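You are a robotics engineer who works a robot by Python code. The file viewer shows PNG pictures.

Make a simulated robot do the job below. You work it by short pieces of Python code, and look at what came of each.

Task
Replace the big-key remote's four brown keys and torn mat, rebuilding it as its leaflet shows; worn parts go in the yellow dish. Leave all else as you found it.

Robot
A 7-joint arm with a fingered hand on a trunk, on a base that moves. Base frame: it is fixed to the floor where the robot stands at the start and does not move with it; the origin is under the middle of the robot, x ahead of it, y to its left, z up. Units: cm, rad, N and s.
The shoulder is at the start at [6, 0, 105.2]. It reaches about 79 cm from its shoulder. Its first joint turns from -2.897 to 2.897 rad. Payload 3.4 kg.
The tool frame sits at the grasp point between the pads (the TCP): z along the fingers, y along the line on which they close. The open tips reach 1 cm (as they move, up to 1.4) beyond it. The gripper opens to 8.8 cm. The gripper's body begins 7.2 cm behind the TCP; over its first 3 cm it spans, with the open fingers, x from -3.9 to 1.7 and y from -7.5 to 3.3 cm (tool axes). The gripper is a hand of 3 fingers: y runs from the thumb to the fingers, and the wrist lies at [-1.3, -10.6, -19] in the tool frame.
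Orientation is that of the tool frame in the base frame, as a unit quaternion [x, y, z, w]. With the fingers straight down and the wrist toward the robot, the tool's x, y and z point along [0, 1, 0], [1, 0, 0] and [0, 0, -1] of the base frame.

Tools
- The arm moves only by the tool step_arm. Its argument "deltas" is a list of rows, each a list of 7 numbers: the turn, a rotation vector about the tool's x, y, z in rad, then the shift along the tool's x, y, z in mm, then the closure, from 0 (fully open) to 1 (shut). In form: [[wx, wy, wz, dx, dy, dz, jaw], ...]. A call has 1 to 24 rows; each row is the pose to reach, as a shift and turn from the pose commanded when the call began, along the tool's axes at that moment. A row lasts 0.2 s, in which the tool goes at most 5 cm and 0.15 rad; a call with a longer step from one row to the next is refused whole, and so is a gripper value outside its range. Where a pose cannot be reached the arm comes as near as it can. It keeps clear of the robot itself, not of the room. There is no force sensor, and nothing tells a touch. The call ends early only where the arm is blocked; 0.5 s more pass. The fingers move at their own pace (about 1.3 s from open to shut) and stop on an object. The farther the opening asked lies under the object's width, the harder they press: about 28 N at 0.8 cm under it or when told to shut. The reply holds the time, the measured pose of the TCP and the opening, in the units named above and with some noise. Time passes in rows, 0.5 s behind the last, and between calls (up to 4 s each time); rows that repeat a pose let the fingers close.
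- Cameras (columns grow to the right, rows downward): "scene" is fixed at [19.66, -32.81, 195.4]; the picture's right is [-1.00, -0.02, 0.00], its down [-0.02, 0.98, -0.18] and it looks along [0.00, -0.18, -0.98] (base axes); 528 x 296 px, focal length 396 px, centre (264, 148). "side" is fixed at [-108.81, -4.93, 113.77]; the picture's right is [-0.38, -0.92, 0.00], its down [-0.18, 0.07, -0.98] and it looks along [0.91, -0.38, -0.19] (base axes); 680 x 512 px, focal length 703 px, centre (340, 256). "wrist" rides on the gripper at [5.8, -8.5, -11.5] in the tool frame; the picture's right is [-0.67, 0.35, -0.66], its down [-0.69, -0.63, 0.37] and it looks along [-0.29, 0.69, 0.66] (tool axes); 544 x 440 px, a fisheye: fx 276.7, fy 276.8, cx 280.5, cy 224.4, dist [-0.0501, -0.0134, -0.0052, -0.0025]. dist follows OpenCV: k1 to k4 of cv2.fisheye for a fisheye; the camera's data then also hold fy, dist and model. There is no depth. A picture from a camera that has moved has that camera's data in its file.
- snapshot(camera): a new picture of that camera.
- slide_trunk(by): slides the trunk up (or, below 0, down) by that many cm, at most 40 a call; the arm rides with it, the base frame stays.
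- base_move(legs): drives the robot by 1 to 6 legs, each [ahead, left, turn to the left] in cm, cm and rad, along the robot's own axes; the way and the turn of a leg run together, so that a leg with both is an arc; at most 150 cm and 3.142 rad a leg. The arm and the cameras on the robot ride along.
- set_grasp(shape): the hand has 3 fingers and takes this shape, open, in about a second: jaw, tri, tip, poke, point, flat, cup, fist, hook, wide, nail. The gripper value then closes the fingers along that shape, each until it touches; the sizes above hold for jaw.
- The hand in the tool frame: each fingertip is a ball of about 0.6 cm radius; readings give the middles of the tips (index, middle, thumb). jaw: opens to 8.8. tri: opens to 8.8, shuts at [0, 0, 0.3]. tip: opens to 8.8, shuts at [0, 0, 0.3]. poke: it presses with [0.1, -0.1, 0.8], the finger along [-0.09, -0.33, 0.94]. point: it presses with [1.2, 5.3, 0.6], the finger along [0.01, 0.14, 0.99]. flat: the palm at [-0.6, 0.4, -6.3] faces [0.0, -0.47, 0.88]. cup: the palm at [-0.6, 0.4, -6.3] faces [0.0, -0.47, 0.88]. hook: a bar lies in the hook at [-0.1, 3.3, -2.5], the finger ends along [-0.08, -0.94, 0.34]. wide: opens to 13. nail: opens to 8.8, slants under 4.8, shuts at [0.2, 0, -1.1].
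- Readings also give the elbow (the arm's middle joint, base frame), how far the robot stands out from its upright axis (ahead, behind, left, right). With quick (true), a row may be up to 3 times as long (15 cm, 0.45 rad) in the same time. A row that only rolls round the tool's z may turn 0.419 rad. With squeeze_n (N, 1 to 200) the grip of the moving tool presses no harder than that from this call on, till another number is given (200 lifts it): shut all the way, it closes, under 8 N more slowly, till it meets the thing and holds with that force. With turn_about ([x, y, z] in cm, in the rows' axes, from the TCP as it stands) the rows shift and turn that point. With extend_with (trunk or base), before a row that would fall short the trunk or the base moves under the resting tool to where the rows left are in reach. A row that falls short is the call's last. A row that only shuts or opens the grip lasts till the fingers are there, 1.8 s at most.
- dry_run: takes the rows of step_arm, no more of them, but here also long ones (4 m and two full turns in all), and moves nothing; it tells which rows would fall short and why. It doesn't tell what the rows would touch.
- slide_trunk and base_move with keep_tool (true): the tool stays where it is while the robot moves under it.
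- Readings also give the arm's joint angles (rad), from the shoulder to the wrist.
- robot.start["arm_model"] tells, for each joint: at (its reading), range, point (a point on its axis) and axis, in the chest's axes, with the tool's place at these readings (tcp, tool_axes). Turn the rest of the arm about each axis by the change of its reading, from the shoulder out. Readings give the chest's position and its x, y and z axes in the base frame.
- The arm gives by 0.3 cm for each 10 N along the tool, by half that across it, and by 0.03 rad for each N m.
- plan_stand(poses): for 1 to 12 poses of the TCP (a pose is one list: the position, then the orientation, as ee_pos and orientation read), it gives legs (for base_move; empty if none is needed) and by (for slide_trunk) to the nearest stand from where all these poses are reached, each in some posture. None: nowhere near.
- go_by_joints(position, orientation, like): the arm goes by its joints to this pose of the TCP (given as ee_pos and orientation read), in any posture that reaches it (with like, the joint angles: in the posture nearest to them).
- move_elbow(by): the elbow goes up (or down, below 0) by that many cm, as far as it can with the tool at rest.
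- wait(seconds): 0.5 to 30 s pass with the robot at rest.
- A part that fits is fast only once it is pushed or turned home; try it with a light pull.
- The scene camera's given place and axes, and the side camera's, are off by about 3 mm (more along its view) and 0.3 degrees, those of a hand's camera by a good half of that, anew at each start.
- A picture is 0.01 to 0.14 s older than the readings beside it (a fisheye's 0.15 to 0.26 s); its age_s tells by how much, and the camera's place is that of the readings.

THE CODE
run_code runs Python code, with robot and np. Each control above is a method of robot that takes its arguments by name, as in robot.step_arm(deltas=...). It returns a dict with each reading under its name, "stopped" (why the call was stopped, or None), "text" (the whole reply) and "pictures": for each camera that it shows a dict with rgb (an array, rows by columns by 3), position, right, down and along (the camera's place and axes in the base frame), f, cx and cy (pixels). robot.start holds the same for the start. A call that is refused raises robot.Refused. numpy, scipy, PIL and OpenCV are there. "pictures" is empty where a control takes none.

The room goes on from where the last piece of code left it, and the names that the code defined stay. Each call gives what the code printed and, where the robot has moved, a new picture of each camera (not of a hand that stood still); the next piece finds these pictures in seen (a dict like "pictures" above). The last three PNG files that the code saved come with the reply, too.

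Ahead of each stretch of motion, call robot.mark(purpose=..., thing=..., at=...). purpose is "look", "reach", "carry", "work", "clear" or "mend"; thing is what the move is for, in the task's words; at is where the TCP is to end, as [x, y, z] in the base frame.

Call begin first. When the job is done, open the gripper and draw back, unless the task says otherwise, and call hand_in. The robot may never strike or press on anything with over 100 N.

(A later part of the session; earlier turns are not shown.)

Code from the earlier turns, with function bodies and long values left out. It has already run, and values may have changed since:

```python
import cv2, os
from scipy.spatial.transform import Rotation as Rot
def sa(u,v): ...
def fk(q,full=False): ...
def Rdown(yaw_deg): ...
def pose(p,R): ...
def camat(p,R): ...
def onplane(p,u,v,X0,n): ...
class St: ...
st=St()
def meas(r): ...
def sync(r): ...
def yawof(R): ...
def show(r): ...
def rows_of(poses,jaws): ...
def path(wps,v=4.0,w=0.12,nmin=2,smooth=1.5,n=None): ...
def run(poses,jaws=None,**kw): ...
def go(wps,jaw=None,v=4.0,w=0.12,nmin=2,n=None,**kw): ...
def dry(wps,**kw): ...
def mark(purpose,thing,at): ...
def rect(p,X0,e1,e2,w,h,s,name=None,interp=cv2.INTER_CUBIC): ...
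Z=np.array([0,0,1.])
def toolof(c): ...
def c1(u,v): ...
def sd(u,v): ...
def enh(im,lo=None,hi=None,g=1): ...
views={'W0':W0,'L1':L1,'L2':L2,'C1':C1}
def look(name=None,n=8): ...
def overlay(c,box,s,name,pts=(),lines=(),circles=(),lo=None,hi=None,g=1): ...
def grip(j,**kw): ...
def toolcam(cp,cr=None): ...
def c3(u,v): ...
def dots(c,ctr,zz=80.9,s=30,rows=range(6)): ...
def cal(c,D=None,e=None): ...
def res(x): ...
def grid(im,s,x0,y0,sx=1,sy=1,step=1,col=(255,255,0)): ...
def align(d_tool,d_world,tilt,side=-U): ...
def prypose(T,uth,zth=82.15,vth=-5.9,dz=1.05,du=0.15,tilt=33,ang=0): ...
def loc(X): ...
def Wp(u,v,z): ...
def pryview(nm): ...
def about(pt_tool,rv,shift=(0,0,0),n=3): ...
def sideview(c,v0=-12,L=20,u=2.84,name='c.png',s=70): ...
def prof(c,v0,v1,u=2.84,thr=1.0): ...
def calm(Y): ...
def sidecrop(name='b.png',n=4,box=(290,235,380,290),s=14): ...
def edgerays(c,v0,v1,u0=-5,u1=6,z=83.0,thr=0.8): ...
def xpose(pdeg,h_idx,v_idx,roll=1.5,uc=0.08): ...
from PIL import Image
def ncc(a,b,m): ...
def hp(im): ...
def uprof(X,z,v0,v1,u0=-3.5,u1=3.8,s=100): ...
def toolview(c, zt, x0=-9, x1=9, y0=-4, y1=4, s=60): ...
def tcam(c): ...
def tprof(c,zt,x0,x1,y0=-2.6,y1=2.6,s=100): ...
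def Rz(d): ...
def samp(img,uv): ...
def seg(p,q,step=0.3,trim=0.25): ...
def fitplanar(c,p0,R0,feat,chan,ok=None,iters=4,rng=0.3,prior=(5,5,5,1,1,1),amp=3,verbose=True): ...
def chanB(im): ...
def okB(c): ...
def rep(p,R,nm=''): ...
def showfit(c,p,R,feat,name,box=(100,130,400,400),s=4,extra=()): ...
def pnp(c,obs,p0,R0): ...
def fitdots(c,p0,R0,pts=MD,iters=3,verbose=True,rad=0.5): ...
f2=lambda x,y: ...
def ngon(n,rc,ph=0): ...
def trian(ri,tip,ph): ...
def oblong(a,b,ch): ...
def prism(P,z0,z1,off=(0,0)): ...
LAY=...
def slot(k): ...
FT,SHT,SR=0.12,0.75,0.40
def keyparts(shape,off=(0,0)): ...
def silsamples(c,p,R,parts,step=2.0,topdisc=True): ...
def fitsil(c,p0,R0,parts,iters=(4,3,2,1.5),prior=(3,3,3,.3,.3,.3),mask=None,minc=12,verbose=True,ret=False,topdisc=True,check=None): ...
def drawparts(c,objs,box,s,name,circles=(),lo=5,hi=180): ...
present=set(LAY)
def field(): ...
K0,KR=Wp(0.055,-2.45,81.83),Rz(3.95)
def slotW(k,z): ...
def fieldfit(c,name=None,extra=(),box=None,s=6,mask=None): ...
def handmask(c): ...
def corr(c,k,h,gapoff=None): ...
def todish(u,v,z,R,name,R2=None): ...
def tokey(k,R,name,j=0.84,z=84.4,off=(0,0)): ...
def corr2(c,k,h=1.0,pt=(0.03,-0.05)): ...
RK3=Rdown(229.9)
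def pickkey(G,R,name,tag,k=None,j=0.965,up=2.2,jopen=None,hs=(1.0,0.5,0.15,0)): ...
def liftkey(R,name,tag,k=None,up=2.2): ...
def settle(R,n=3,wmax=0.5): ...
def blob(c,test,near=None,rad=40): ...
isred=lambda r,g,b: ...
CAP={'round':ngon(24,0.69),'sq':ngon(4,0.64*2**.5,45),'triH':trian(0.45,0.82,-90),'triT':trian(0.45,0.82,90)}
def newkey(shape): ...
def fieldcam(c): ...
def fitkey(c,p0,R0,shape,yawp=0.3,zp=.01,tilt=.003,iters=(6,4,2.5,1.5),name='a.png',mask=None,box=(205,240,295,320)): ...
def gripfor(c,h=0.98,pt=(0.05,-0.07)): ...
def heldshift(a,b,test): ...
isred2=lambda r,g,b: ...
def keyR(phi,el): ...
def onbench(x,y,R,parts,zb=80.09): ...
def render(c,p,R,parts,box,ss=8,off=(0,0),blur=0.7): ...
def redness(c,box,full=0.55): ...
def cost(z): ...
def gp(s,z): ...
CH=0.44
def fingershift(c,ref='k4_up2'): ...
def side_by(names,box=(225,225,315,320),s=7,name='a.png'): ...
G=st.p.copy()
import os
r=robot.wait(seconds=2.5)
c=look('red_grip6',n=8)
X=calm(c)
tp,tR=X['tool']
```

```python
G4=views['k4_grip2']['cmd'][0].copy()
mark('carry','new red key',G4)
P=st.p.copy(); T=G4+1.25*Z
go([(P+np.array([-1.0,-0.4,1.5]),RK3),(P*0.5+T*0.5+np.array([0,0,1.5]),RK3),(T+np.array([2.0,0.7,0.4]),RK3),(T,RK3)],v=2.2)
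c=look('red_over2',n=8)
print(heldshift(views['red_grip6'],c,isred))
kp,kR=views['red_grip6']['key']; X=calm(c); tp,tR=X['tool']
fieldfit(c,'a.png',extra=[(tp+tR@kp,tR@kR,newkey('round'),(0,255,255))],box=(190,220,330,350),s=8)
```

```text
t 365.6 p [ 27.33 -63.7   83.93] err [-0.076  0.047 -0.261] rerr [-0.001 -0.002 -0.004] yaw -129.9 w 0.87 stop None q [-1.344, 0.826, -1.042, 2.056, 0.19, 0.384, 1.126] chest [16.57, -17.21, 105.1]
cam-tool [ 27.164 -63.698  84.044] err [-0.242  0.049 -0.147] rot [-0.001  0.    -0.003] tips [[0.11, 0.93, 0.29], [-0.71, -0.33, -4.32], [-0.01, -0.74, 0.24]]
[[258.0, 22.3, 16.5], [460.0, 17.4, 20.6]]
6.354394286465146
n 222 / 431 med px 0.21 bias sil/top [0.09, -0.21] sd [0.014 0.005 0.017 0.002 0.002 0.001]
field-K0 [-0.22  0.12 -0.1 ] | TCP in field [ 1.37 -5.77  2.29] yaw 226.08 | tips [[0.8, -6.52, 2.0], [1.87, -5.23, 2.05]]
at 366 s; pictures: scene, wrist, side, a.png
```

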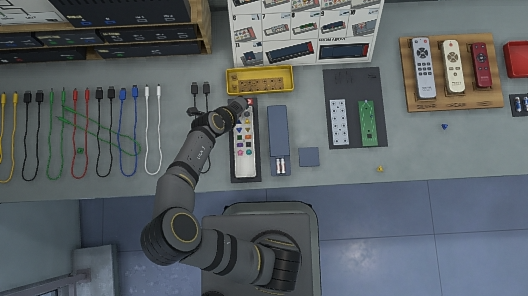

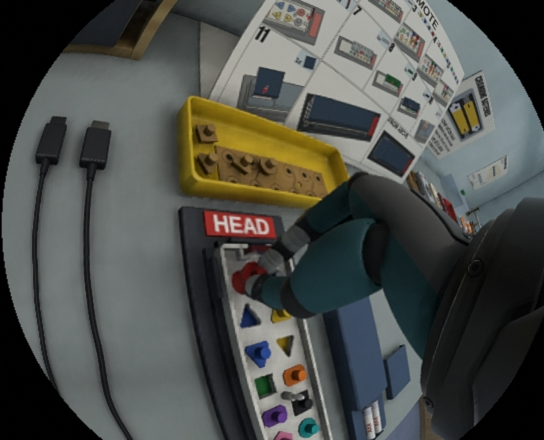

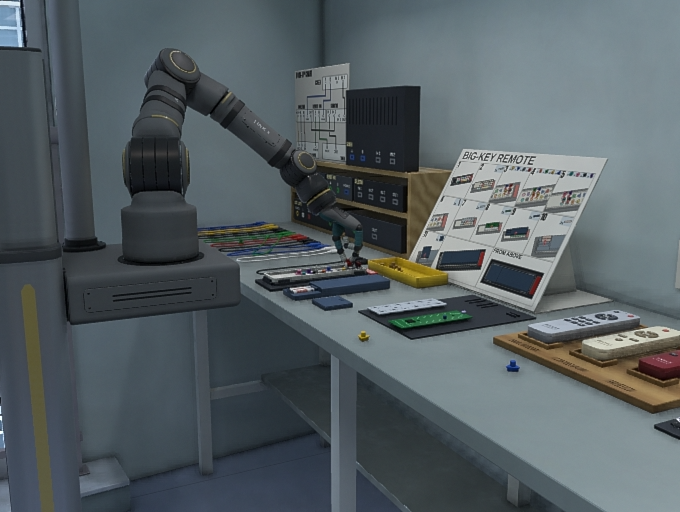

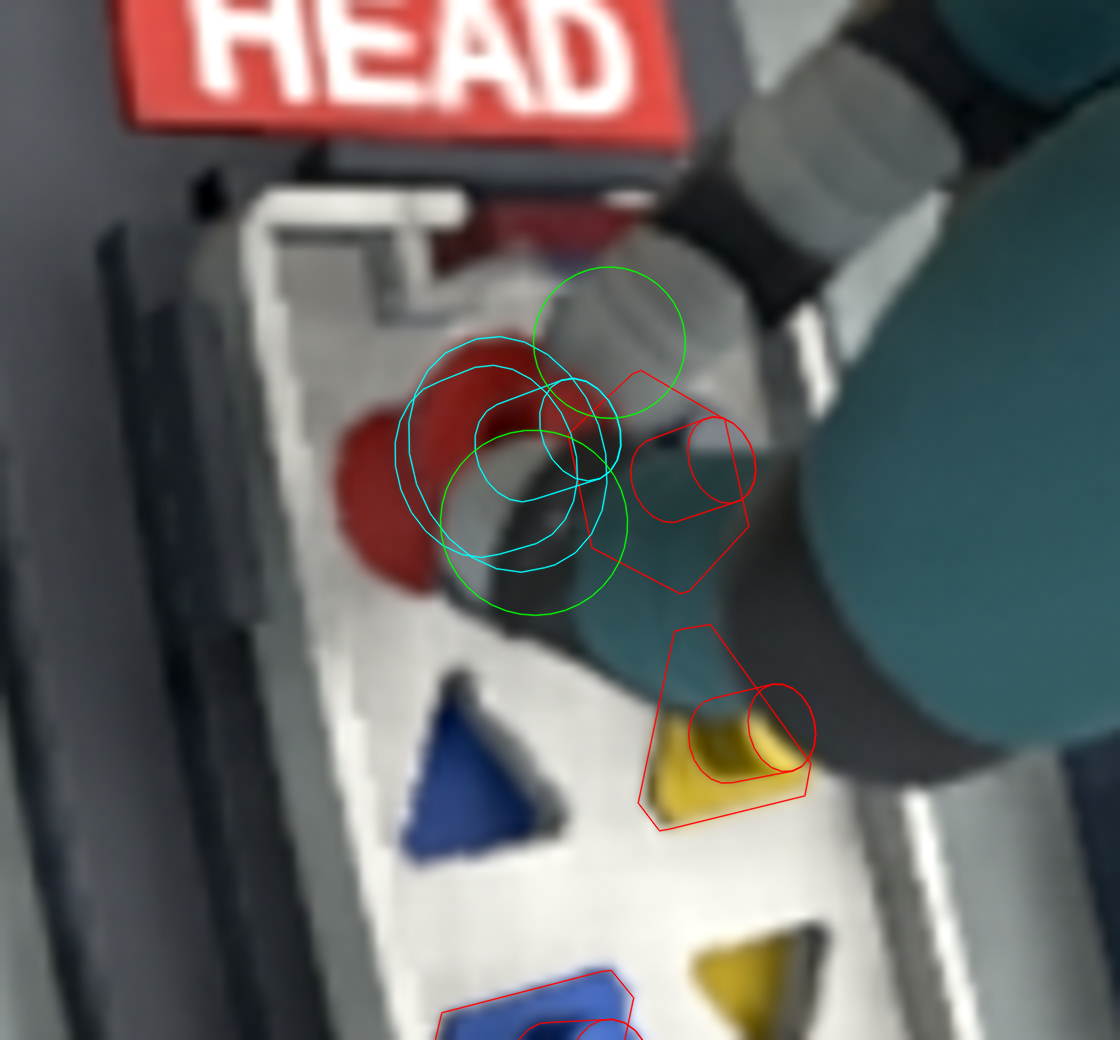

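```python
print(FT,CH,{k:np.round(v,2).tolist() for k,v in CAP.items() if len(v)<10})
def holepoly(shape):
    if shape=='round': t=np.linspace(0,2*np.pi,40,endpoint=False); return 0.77*np.c_[np.cos(t),np.sin(t)]
    if shape=='sq': return 0.72*np.array([[1,1],[-1,1],[-1,-1],[1,-1.]])
    a=np.radians(np.array([-90,30,150])+(180 if shape=='triT' else 0)); return 1.04*np.c_[np.cos(a),np.sin(a)]
def topview(c,k,name,z=None,half=2.2,s=200,keys=()):
    X=calm(c); p,R=c['fieldpose']; z=-FT if z is None else z
    o=np.r_[slot(k)+[half,-half],z]
    im=rect(X,p+R@o,-R[:,0],R[:,1],2*half,2*half,s).copy()
    f=lambda Q:((np.c_[o[0]-Q[:,0],Q[:,1]-o[1]]*s-.5)*16).round().astype(np.int32)
    for kk in LAY:
        if kk not in present: cv2.polylines(im,[f(holepoly(LAY[kk])+slot(kk))],True,(0,255,0),1,cv2.LINE_AA,4)
    for Q in keys: cv2.polylines(im,[f(Q)],True,(0,255,255),1,cv2.LINE_AA,4)
    Image.fromarray(im).save(name); return im
topview(c,(1,0.5),'a.png',half=2.8,s=170)
for n in ['k4_above','k4_grip','k4_grip2','k4_up2','red_over','red_over2']:
    v=views[n]; print(n,v['cmd'][0].round(2),v['ee'][0],toolof(v)[0].round(2),v.get('Tf',[np.zeros(3)])[0].round(2), (v['fieldpose'][0]-K0).round(2) if 'fieldpose' in v else None)
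```

```text
0.12 0.44 {'sq': [[0.64, 0.64], [-0.64, 0.64], [-0.64, -0.64], [0.64, -0.64]], 'triH': [[-0.05, -0.82], [0.05, -0.82], [0.73, 0.37], [0.69, 0.45], [-0.69, 0.45], [-0.73, 0.37]], 'triT': [[0.05, 0.82], [-0.05, 0.82], [-0.73, -0.37], [-0.69, -0.45], [0.69, -0.45], [0.73, -0.37]]}
k4_above [ 27.46 -63.82  84.4 ] [ 27.34 -63.78  84.37] [ 27.36 -63.8   84.19] [ 1.23 -5.93  2.53] [-0.03  0.18 -0.08]
k4_grip [ 27.38 -63.69  82.87] [ 27.32 -63.86  82.72] [ 27.05 -63.68  82.74] [ 1.16 -5.76  0.97] [-0.09  0.04 -0.05]
k4_grip2 [ 27.41 -63.75  82.94] [ 27.23 -63.83  82.76] [ 27.17 -63.69  82.78] [ 1.22 -5.79  0.99] [-0.13  0.08 -0.05]
k4_up2 [ 27.41 -63.75  85.14] [ 27.32 -63.72  85.03] [ 27.16 -63.79  84.96] [ 1.27 -5.75  3.09] [-0.14  0.05  0.1 ]
red_over [ 27.41 -63.75  84.29] [ 27.29 -63.87  84.  ] [ 27.33 -63.78  84.06] [ 1.33 -5.86  2.63] [-0.13  0.08 -0.42]
red_over2 [ 27.41 -63.75  84.19] [ 27.33 -63.7   83.93] [ 27.16 -63.7   84.04] [ 1.37 -5.77  2.29] [-0.22  0.12 -0.1 ]
at 366 s; pictures: a.png
```

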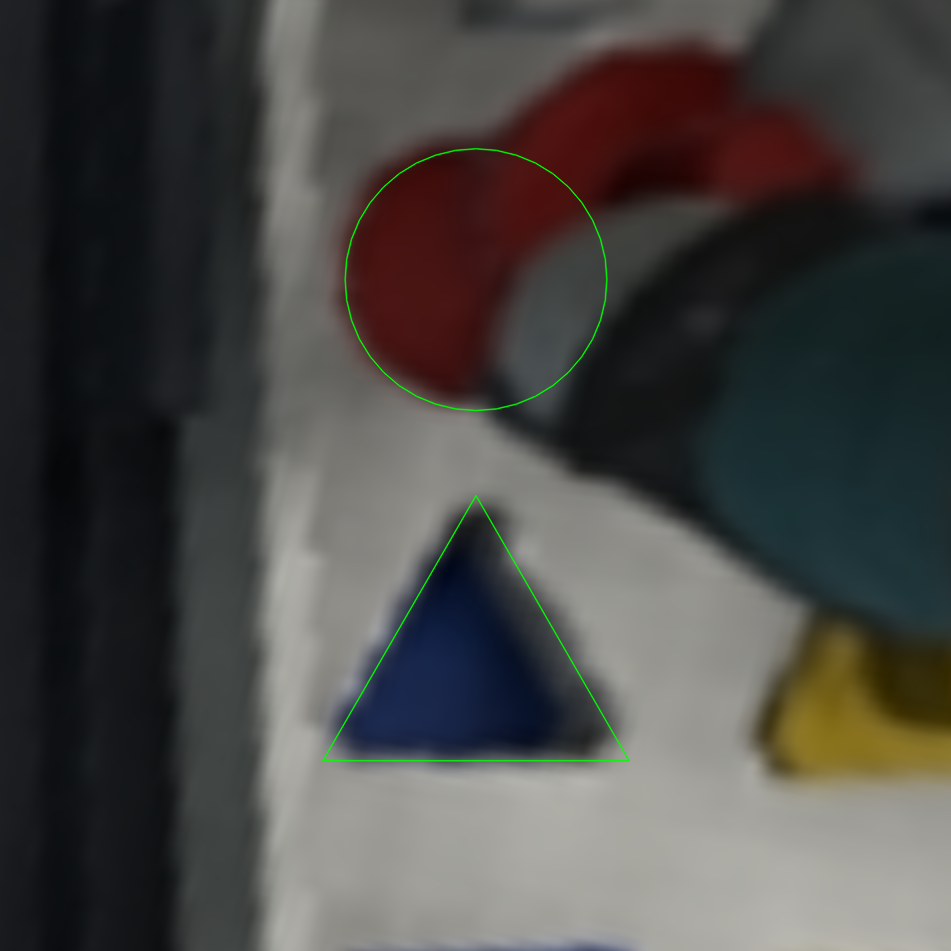

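```python
P=st.p+KR@np.array([-0.13,0.03,-0.75])
go([(st.p+KR@np.array([-0.13,0.03,-0.3]),RK3),(P,RK3)],v=0.5)
c=look('red_over3',n=8)
X=calm(c); tp,tR=X['tool']
fieldfit(c,'a.png',extra=[(tp+tR@kp,tR@kR,newkey('round'),(0,255,255))],box=(205,240,305,340),s=10)
T,Rt=c['Tf']; print('key in field',(T+Rt@kp).round(2))
topview(c,(1,0.5),'b.png',half=2.8,s=170);
```

```text
t 366.8 p [ 27.25 -63.86  83.35] err [-0.025 -0.134 -0.091] rerr [ 0.     0.    -0.004] yaw -129.9 w 0.87 stop None q [-1.328, 0.841, -1.025, 2.051, 0.199, 0.37, 1.127] chest [16.57, -17.21, 105.1]
cam-tool [ 27.157 -63.799  83.318] err [-0.118 -0.073 -0.123] rot [-0.001  0.001 -0.004] tips [[0.11, 0.93, 0.29], [-0.71, -0.33, -4.32], [-0.01, -0.74, 0.24]]
n 230 / 445 med px 0.29 bias sil/top [0.09, -0.22] sd [0.013 0.005 0.015 0.002 0.002 0.001]
field-K0 [-0.13  0.05 -0.09] | TCP in field [ 1.22 -5.83  1.6 ] yaw 226.03 | tips [[0.65, -6.58, 1.31], [1.73, -5.29, 1.36]]
key in field [ 1.27 -5.92  0.75]
at 367 s; pictures: scene, wrist, side, a.png, b.png
```

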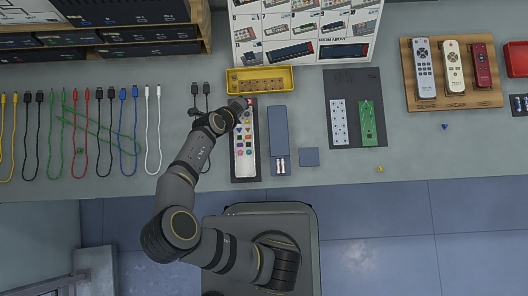

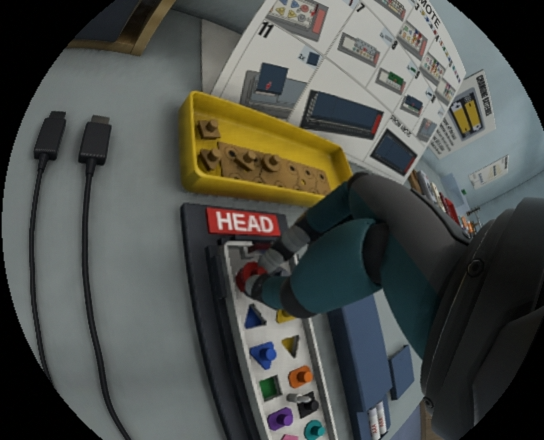

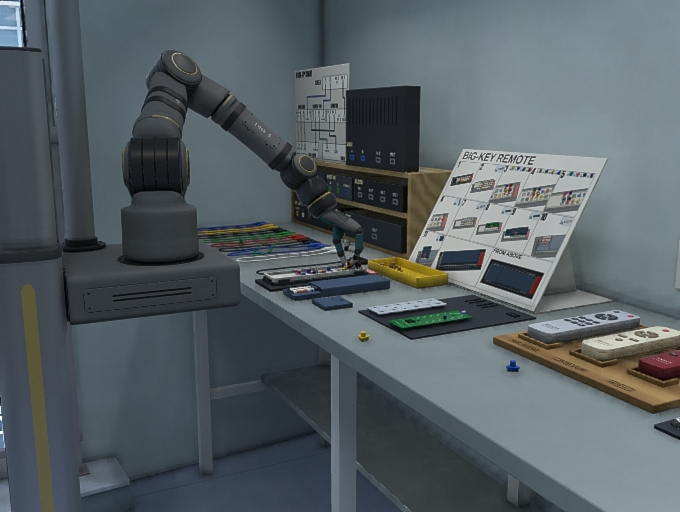

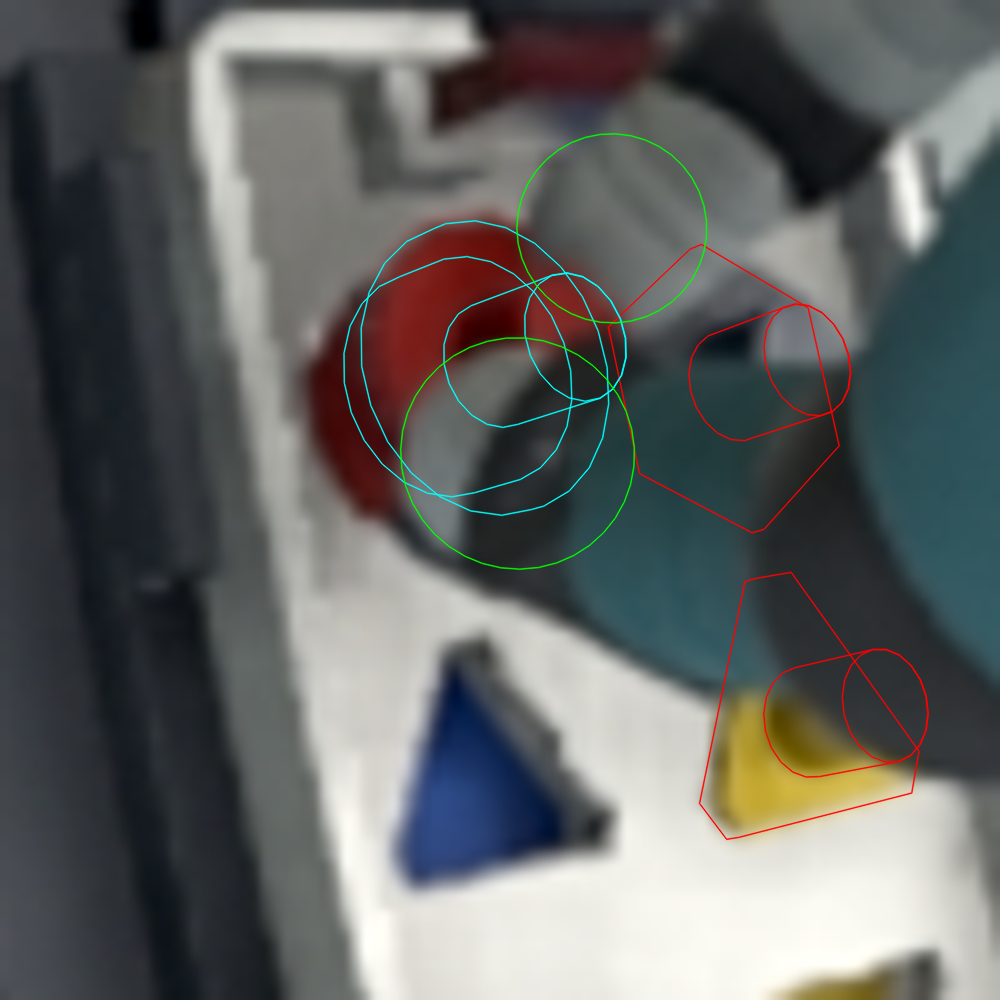

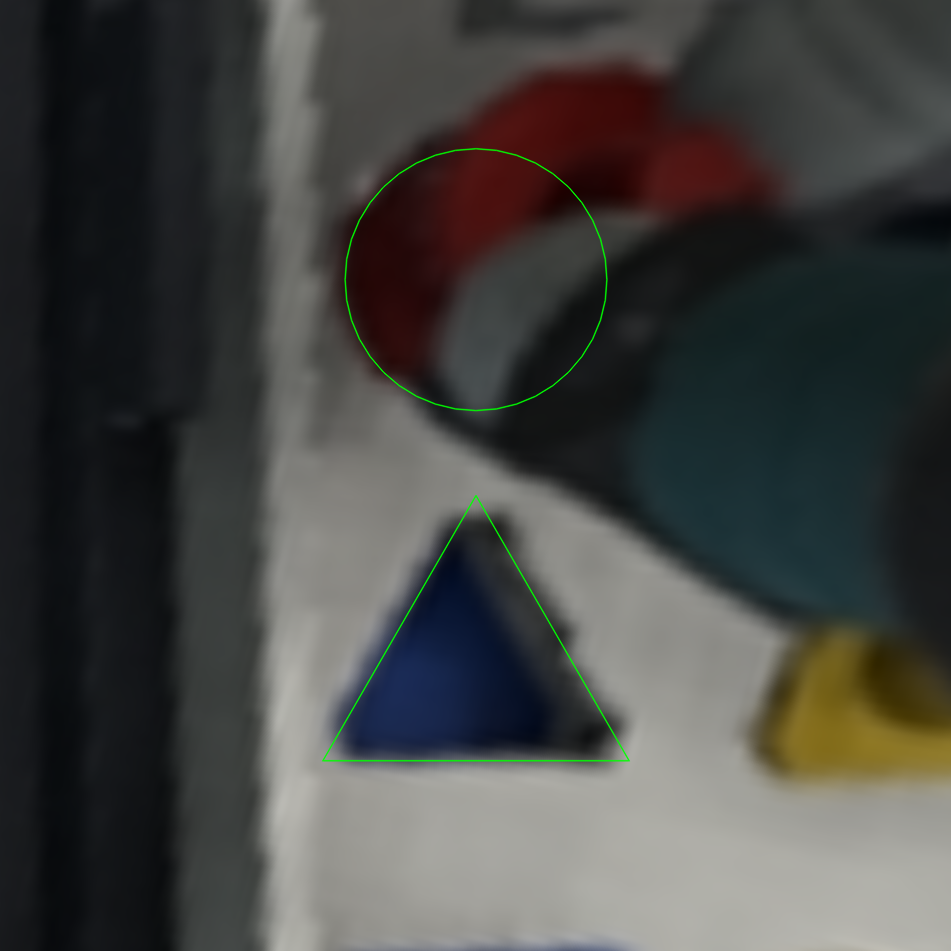

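```python
P0=st.p.copy(); mark('carry','new red key',P0+KR@np.array([0,0.13,-0.7]))
run([(P0+KR@np.array(d),RK3) for d in([0,0.1,-0.08],[0,0.14,-0.2],[0,0.13,-0.35],[0,0.13,-0.5],[0,0.13,-0.62],[0,0.13,-0.68])])
c=look('red_in',n=8)
X=calm(c); tp,tR=X['tool']
fieldfit(c,None)
T,Rt=c['Tf']; print('key in field (if unmoved in hand)',(T+Rt@kp).round(2))
p,R=c['fieldpose']
drawparts(X,[(p,R,field(),(255,0,0)),(p+R@np.r_[slot((1,0)),0],R,keyparts('round'),(0,255,255))],(205,240,305,340),10,'a.png')
side_by(['red_over3','red_in','k4_grip2'],s=6,name='b.png'); os.remove('tmp.png')
```

```text
t 368.3 p [ 27.21 -63.52  82.72] err [-0.056  0.076 -0.041] rerr [ 0.     0.    -0.004] yaw -129.9 w 0.91 stop None q [-1.323, 0.853, -1.009, 2.056, 0.206, 0.353, 1.133] chest [16.57, -17.21, 105.1]
cam-tool [ 27.113 -63.533  82.693] err [-0.152  0.063 -0.068] rot [-0.001 -0.    -0.003] tips [[0.11, 0.93, 0.29], [-0.71, -0.33, -4.32], [-0.01, -0.74, 0.24]]
n 242 / 454 med px 0.29 bias sil/top [0.09, -0.2] sd [0.013 0.005 0.014 0.002 0.002 0.001]
field-K0 [-0.17  0.18 -0.08] | TCP in field [ 1.26 -5.65  0.99] yaw 226.2 | tips [[0.7, -6.4, 0.7], [1.76, -5.11, 0.75]]
key in field (if unmoved in hand) [ 1.32 -5.74  0.14]
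at 368 s; pictures: scene, wrist, side, a.png, b.png
```

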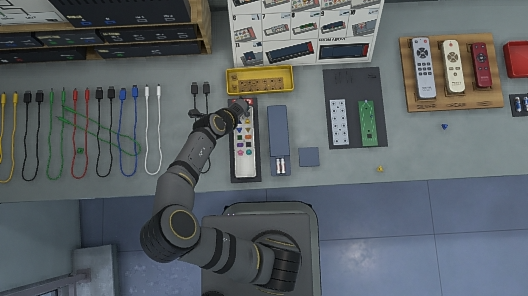

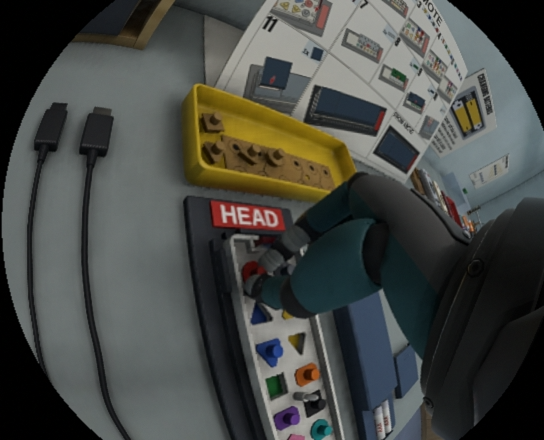

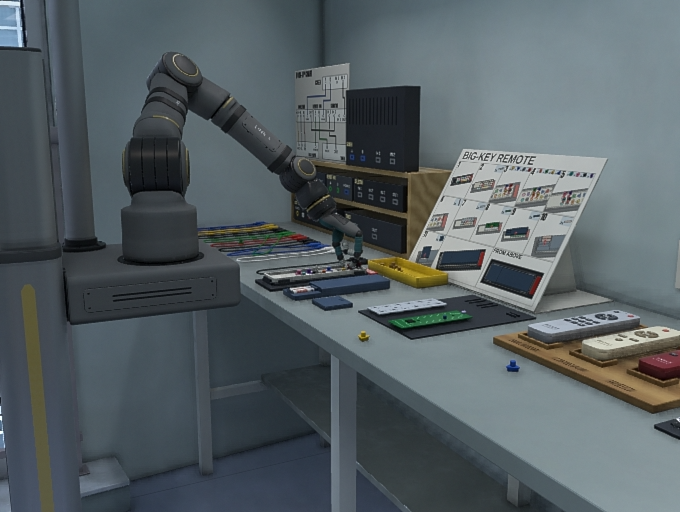

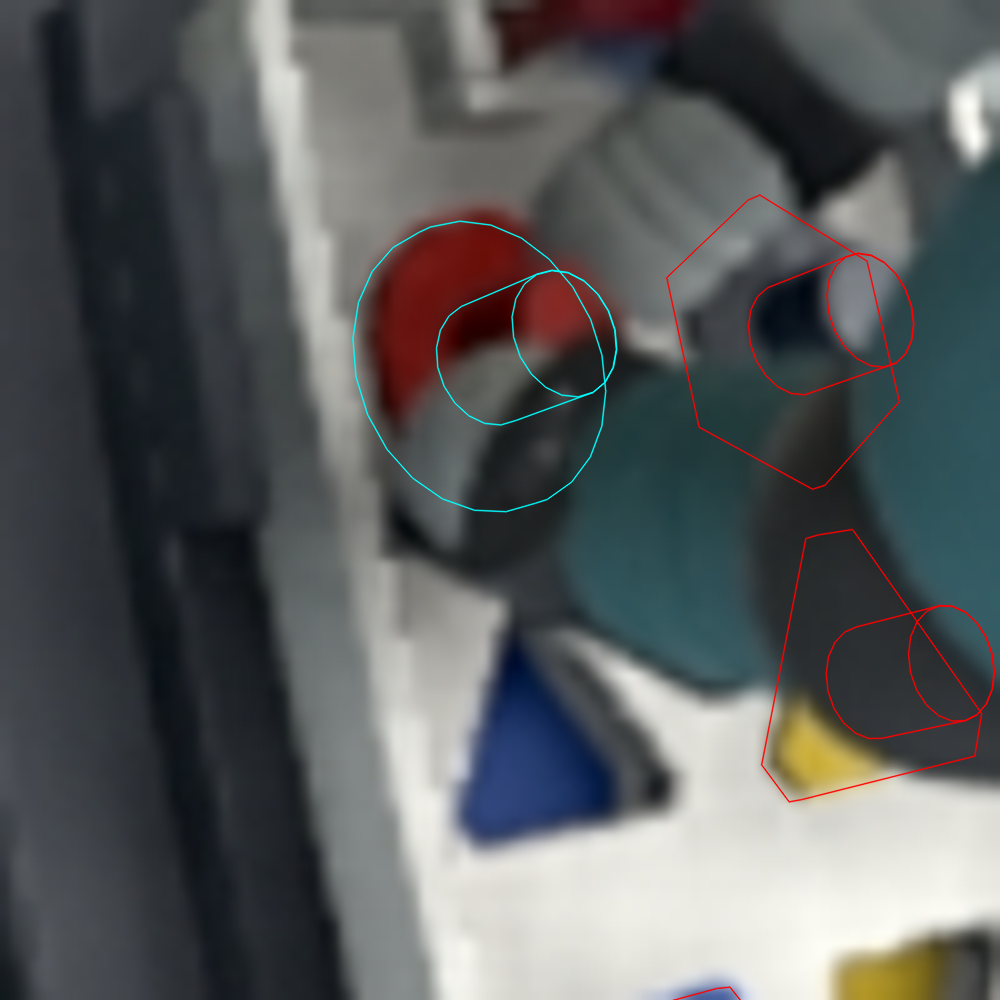

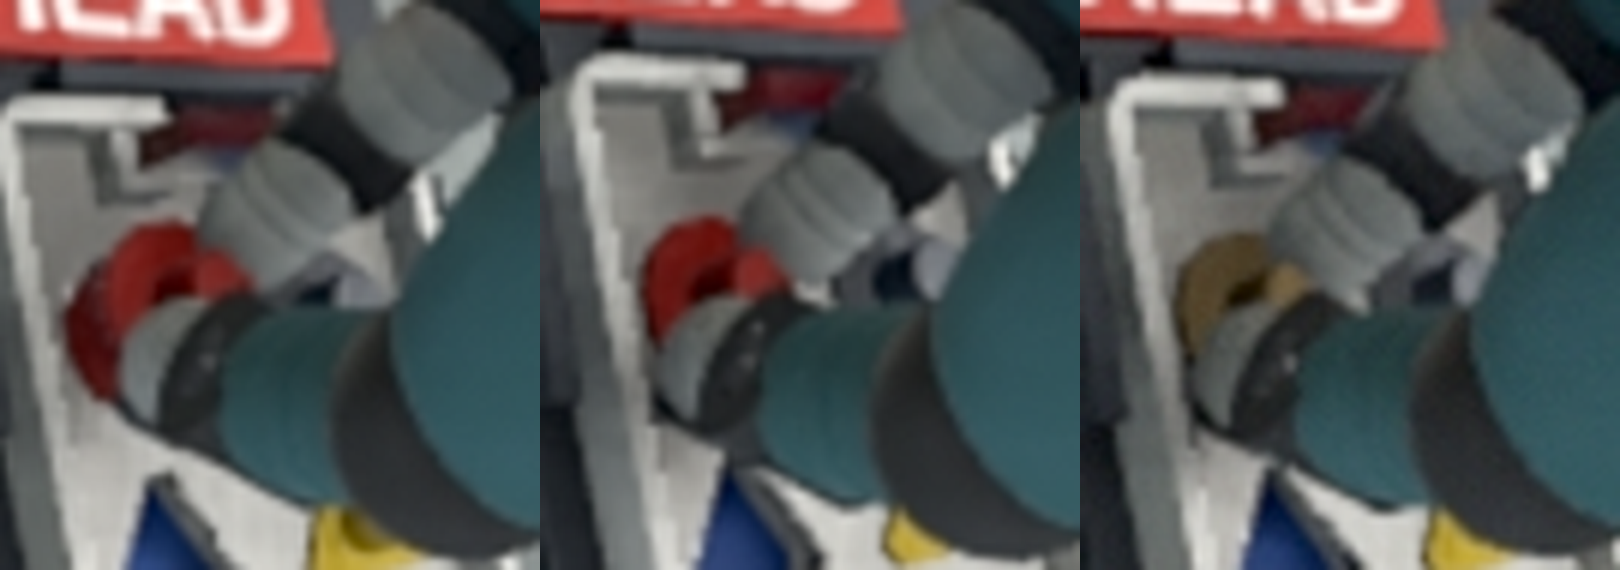

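```python
P0=st.p.copy(); mark('clear','new red key',P0+2.2*Z)
run([(P0+KR@np.array([0,-0.05,-0.05]),RK3)],0.98)
grip(0.885)
c1=look('red_open',n=4)
P0=st.p.copy()
go([(P0+2.3*Z,RK3)],v=0.9)
c=look('red_done',n=8); X=calm(c)
fieldfit(c,None); p,R=c['fieldpose']
pk,Rk=fitsil(X,p+R@np.r_[slot((1,0)),0],R,keyparts('round'),iters=(3,2,1.5),prior=(.3,.3,.3,.1,.1,.01),mask=handmask(c))
print('red key in field',((pk-p)@R).round(2),Rot.from_matrix(R.T@Rk).as_rotvec().round(3))
drawparts(X,[(p,R,field(),(255,0,0)),(p+R@np.r_[slot((1,0)),0],R,keyparts('round'),(0,255,255))],(205,240,305,340),10,'a.png')
side_by(['red_in','red_open','red_done'],s=6,name='b.png'); os.remove('tmp.png')
```

```text
t 368.8 p [ 27.24 -63.72  82.73] err [-0.029 -0.074  0.019] rerr [ 0.     0.    -0.004] yaw -129.9 w 0.91 stop None q [-1.319, 0.855, -1.007, 2.054, 0.206, 0.353, 1.133] chest [16.57, -17.21, 105.1]
t 369.6 p [ 27.24 -63.73  82.74] err [-0.029 -0.084  0.029] rerr [ 0.     0.    -0.004] yaw -129.9 w 0.83 stop None q [-1.319, 0.855, -1.007, 2.054, 0.206, 0.353, 1.133] chest [16.57, -17.21, 105.1]
cam-tool [ 27.167 -63.645  82.615] err [-0.102  0.001 -0.096] rot [-0.     0.001 -0.004] tips [[0.08, 0.96, 0.36], [-0.71, -0.33, -4.32], [-0.07, -0.86, 0.19]]
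t 371.5 p [ 27.18 -63.65  84.86] err [-0.089 -0.004 -0.151] rerr [ 0.     0.    -0.004] yaw -129.9 w 1.18 stop None q [-1.361, 0.803, -1.066, 2.059, 0.18, 0.401, 1.119] chest [16.57, -17.21, 105.1]
cam-tool [ 27.283 -63.661  84.819] err [ 0.014 -0.015 -0.192] rot [-0.     0.    -0.004] tips [[0.08, 0.96, 0.36], [-0.71, -0.33, -4.32], [-0.07, -0.86, 0.19]]
n 236 / 423 med px 0.2 bias sil/top [0.1, -0.05] sd [0.013 0.005 0.017 0.002 0.002 0.001]
field-K0 [-0.13  0.06 -0.15] | TCP in field [ 1.27 -5.67  3.17] yaw 226.19 | tips [[0.66, -6.42, 2.81], [1.81, -5.0, 2.98]]
n 27 / 48 med px 0.41 bias sil/top [0.35, 0.07] sd [0.081 0.026 0.121 0.018 0.018 0.01 ]
red key in field [ 0.57 -5.96 -1.06] [-0.028 -0.163 -0.   ]
at 372 s; pictures: scene, wrist, side, a.png, b.png
```

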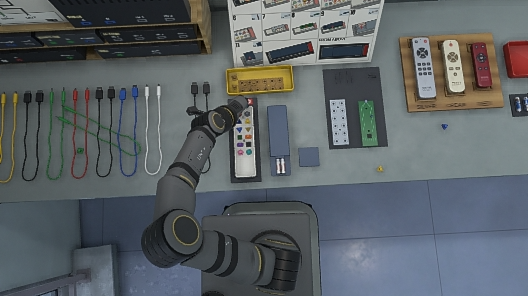

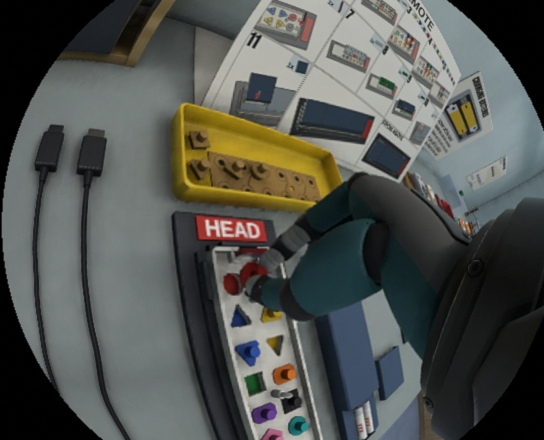

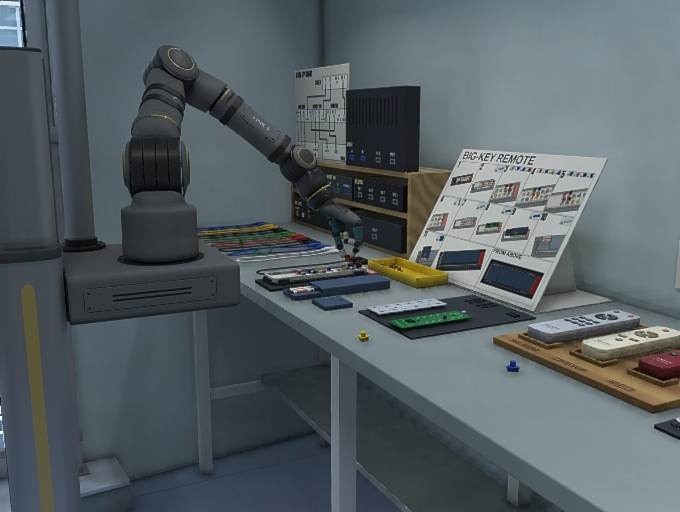

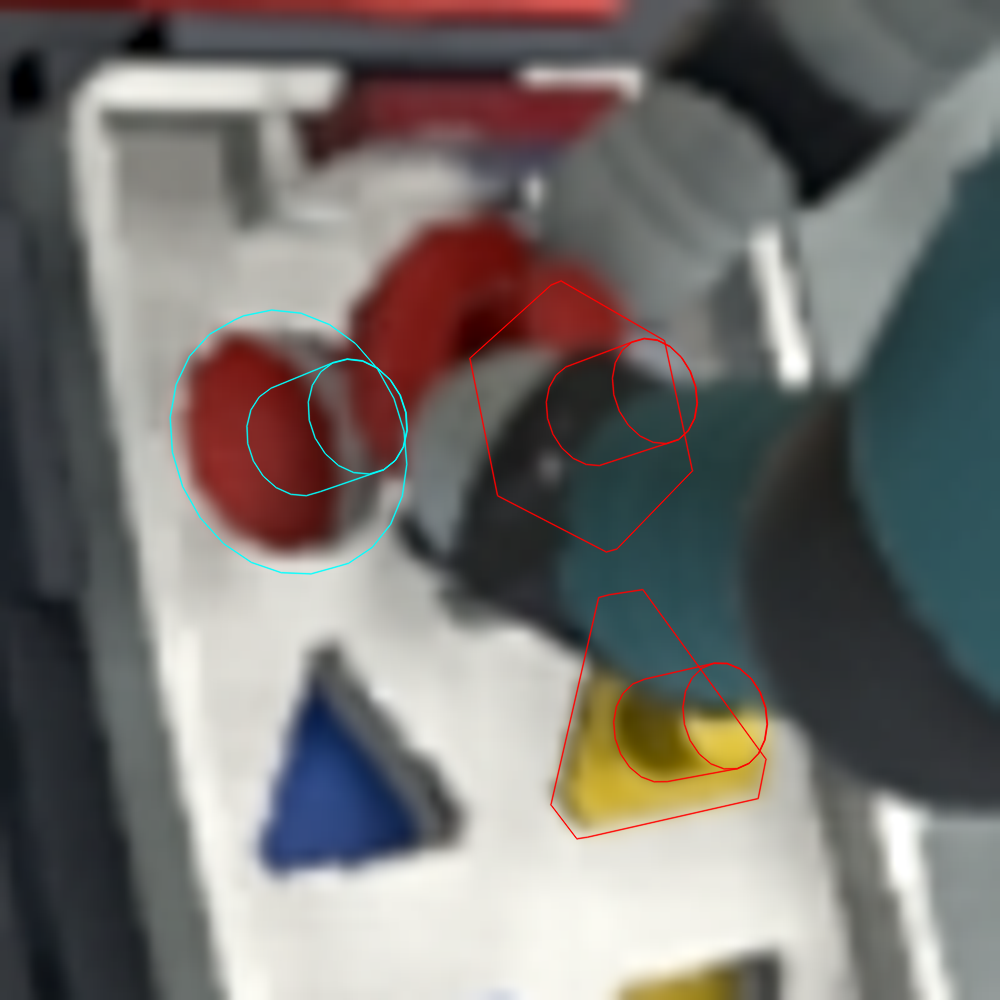

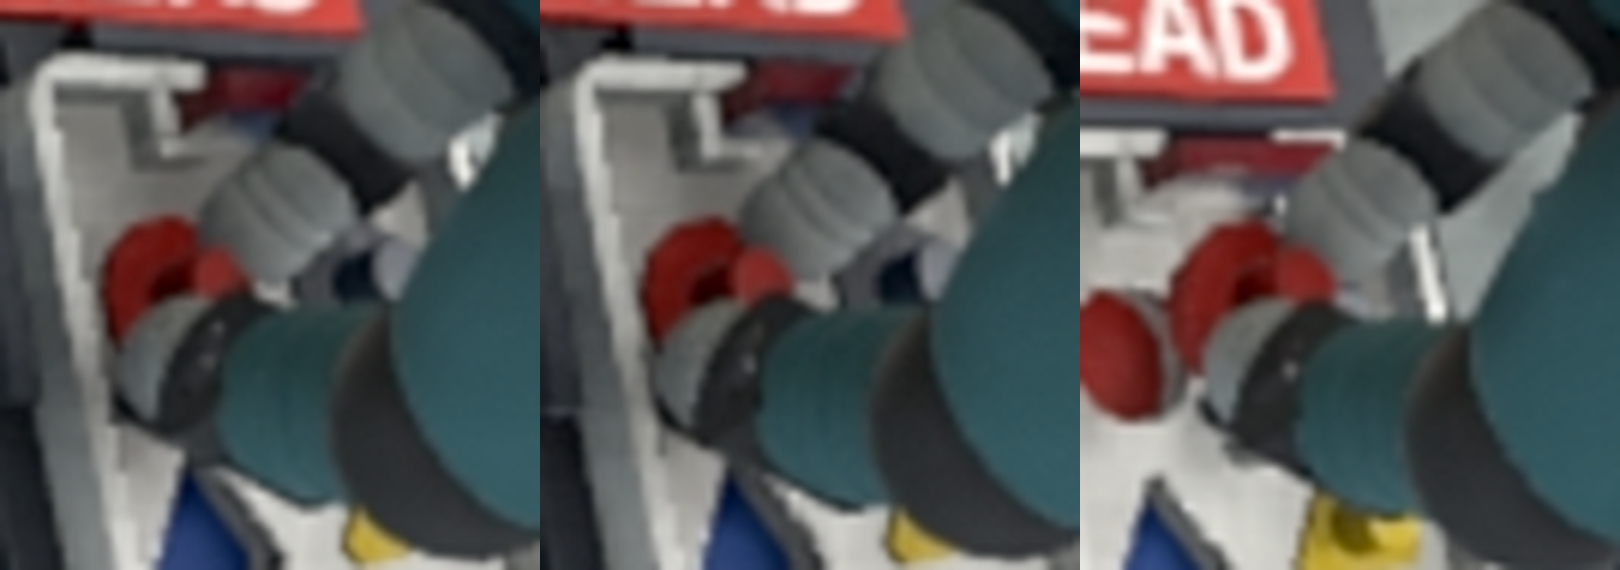

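```python
c=look('red_again',n=16); X=calm(c); tp,tR=X['tool']
side_by(['red_over2','red_done','red_again'],box=(225,245,285,305),s=9,name='b.png'); os.remove('tmp.png')
# analysis by synthesis on the redness of the picture
def redness(im): return (im[...,0]-0.5*(im[...,1]+im[...,2]))/(im.sum(-1)/3+10)
A=redness(c['rgbf'])
Image.fromarray(enh(A[245:305,225:285],0,1.6)).resize((720,720),Image.BICUBIC).save('c.png')
p,R=fitkey(c,tp+tR@kp,np.eye(3),'round',yawp=0.01,zp=0.1,tilt=0.3,name='a.png',iters=(3,2,1.5))
```

```text
cam-tool [ 27.283 -63.661  84.819] err [ 0.014 -0.015 -0.192] rot [-0.     0.    -0.004] tips [[0.08, 0.96, 0.36], [-0.71, -0.33, -4.32], [-0.07, -0.86, 0.19]]
n 9 / 54 med px 0.23 bias sil/top [-0.08, None] sd [0.08  0.032 0.099 0.072 0.146 0.011]
key [ 27.55 -63.67  84.01] yaw [ -3.6 -13.4 -30.3] in tool [ 0.26 -0.19  0.83]
at 372 s; pictures: b.png, c.png, a.png
```

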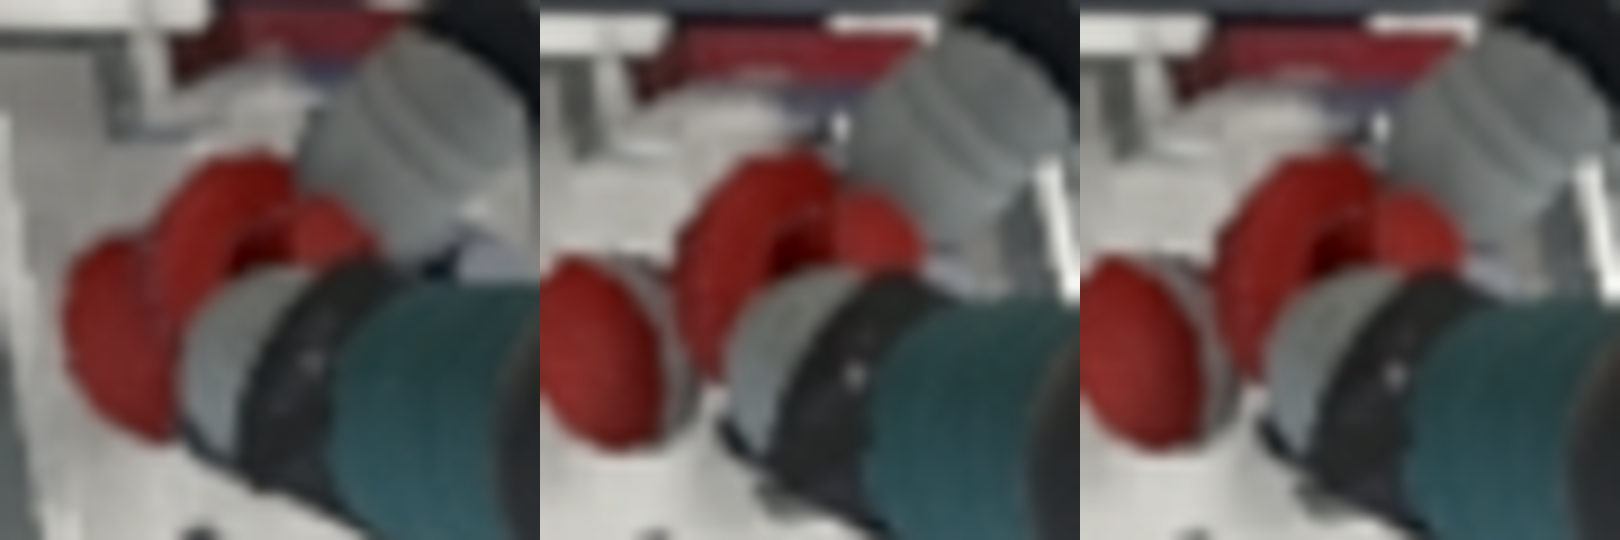

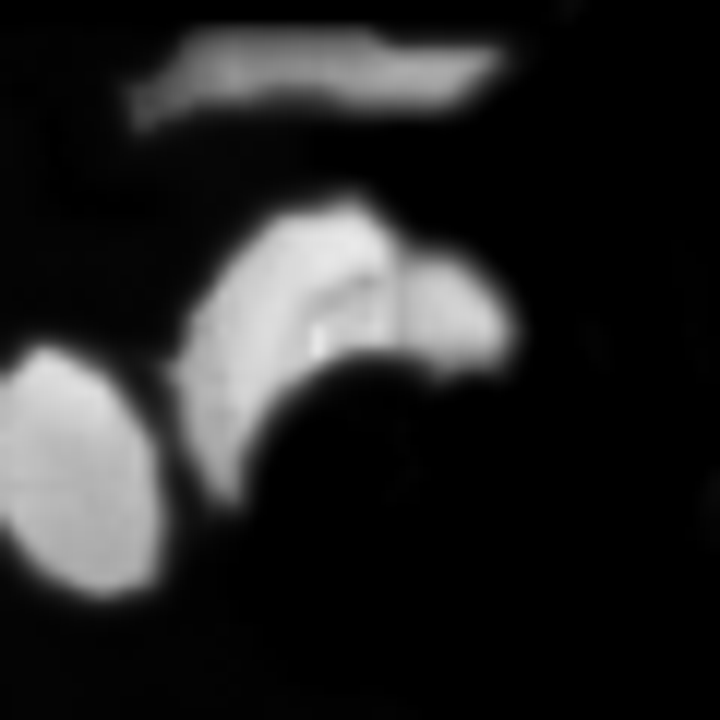

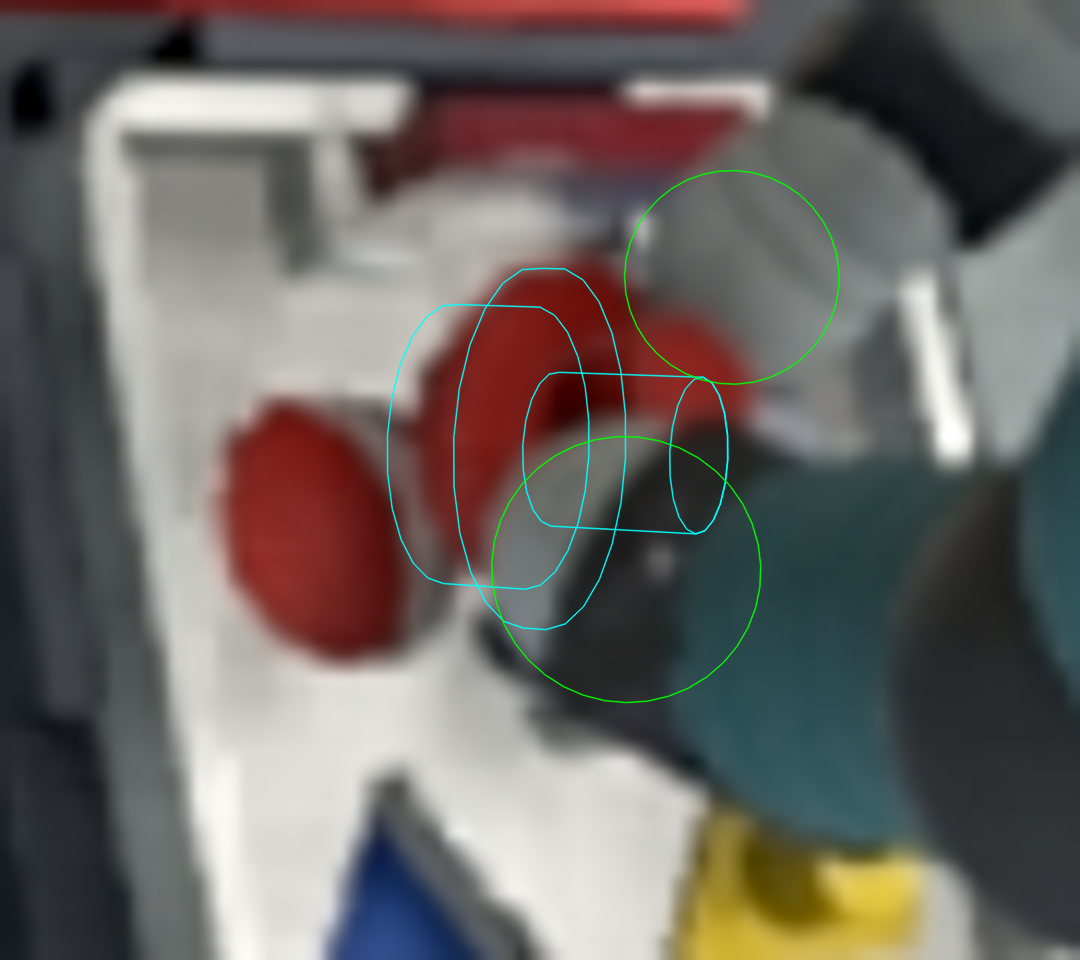

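```python
P0=st.p.copy(); T=np.array([P0[0]-0.02,P0[1]+0.02,83.35]); mark('mend','new red key',T-0.5*Z)
ps=path([(T,RK3)],v=0.6)
run(ps,0.96,squeeze_n=2)
c=look('red_over4',n=8)
X=calm(c); tp,tR=X['tool']
fieldfit(c,'a.png',extra=[(tp+tR@kp,tR@kR,newkey('round'),(0,255,255))],box=(205,240,305,340),s=10)
T,Rt=c['Tf']; print('key in field',(T+Rt@kp).round(2))
side_by(['red_over3','red_over4','red_in'],box=(225,245,285,305),s=9,name='b.png'); os.remove('tmp.png')
```

```text
t 373.1 p [ 27.18 -63.61  83.14] err [-0.069  0.016 -0.21 ] rerr [ 0.     0.    -0.004] yaw -129.9 w 0.8 stop None q [-1.328, 0.841, -1.023, 2.058, 0.201, 0.363, 1.127] chest [16.57, -17.21, 105.1]
cam-tool [ 27.081 -63.615  83.207] err [-0.168  0.011 -0.143] rot [-0.     0.001 -0.002] tips [[0.0, 0.98, 0.3], [-0.71, -0.33, -4.32], [0.06, -0.81, 0.17]]
n 238 / 449 med px 0.21 bias sil/top [0.09, -0.15] sd [0.013 0.005 0.015 0.002 0.002 0.001]
field-K0 [-0.18  0.13 -0.19] | TCP in field [ 1.23 -5.68  1.56] yaw 226.18 | tips [[0.56, -6.39, 1.26], [1.84, -5.14, 1.38]]
key in field [ 1.29 -5.77  0.7 ]
at 373 s; pictures: scene, wrist, side, a.png, b.png
```

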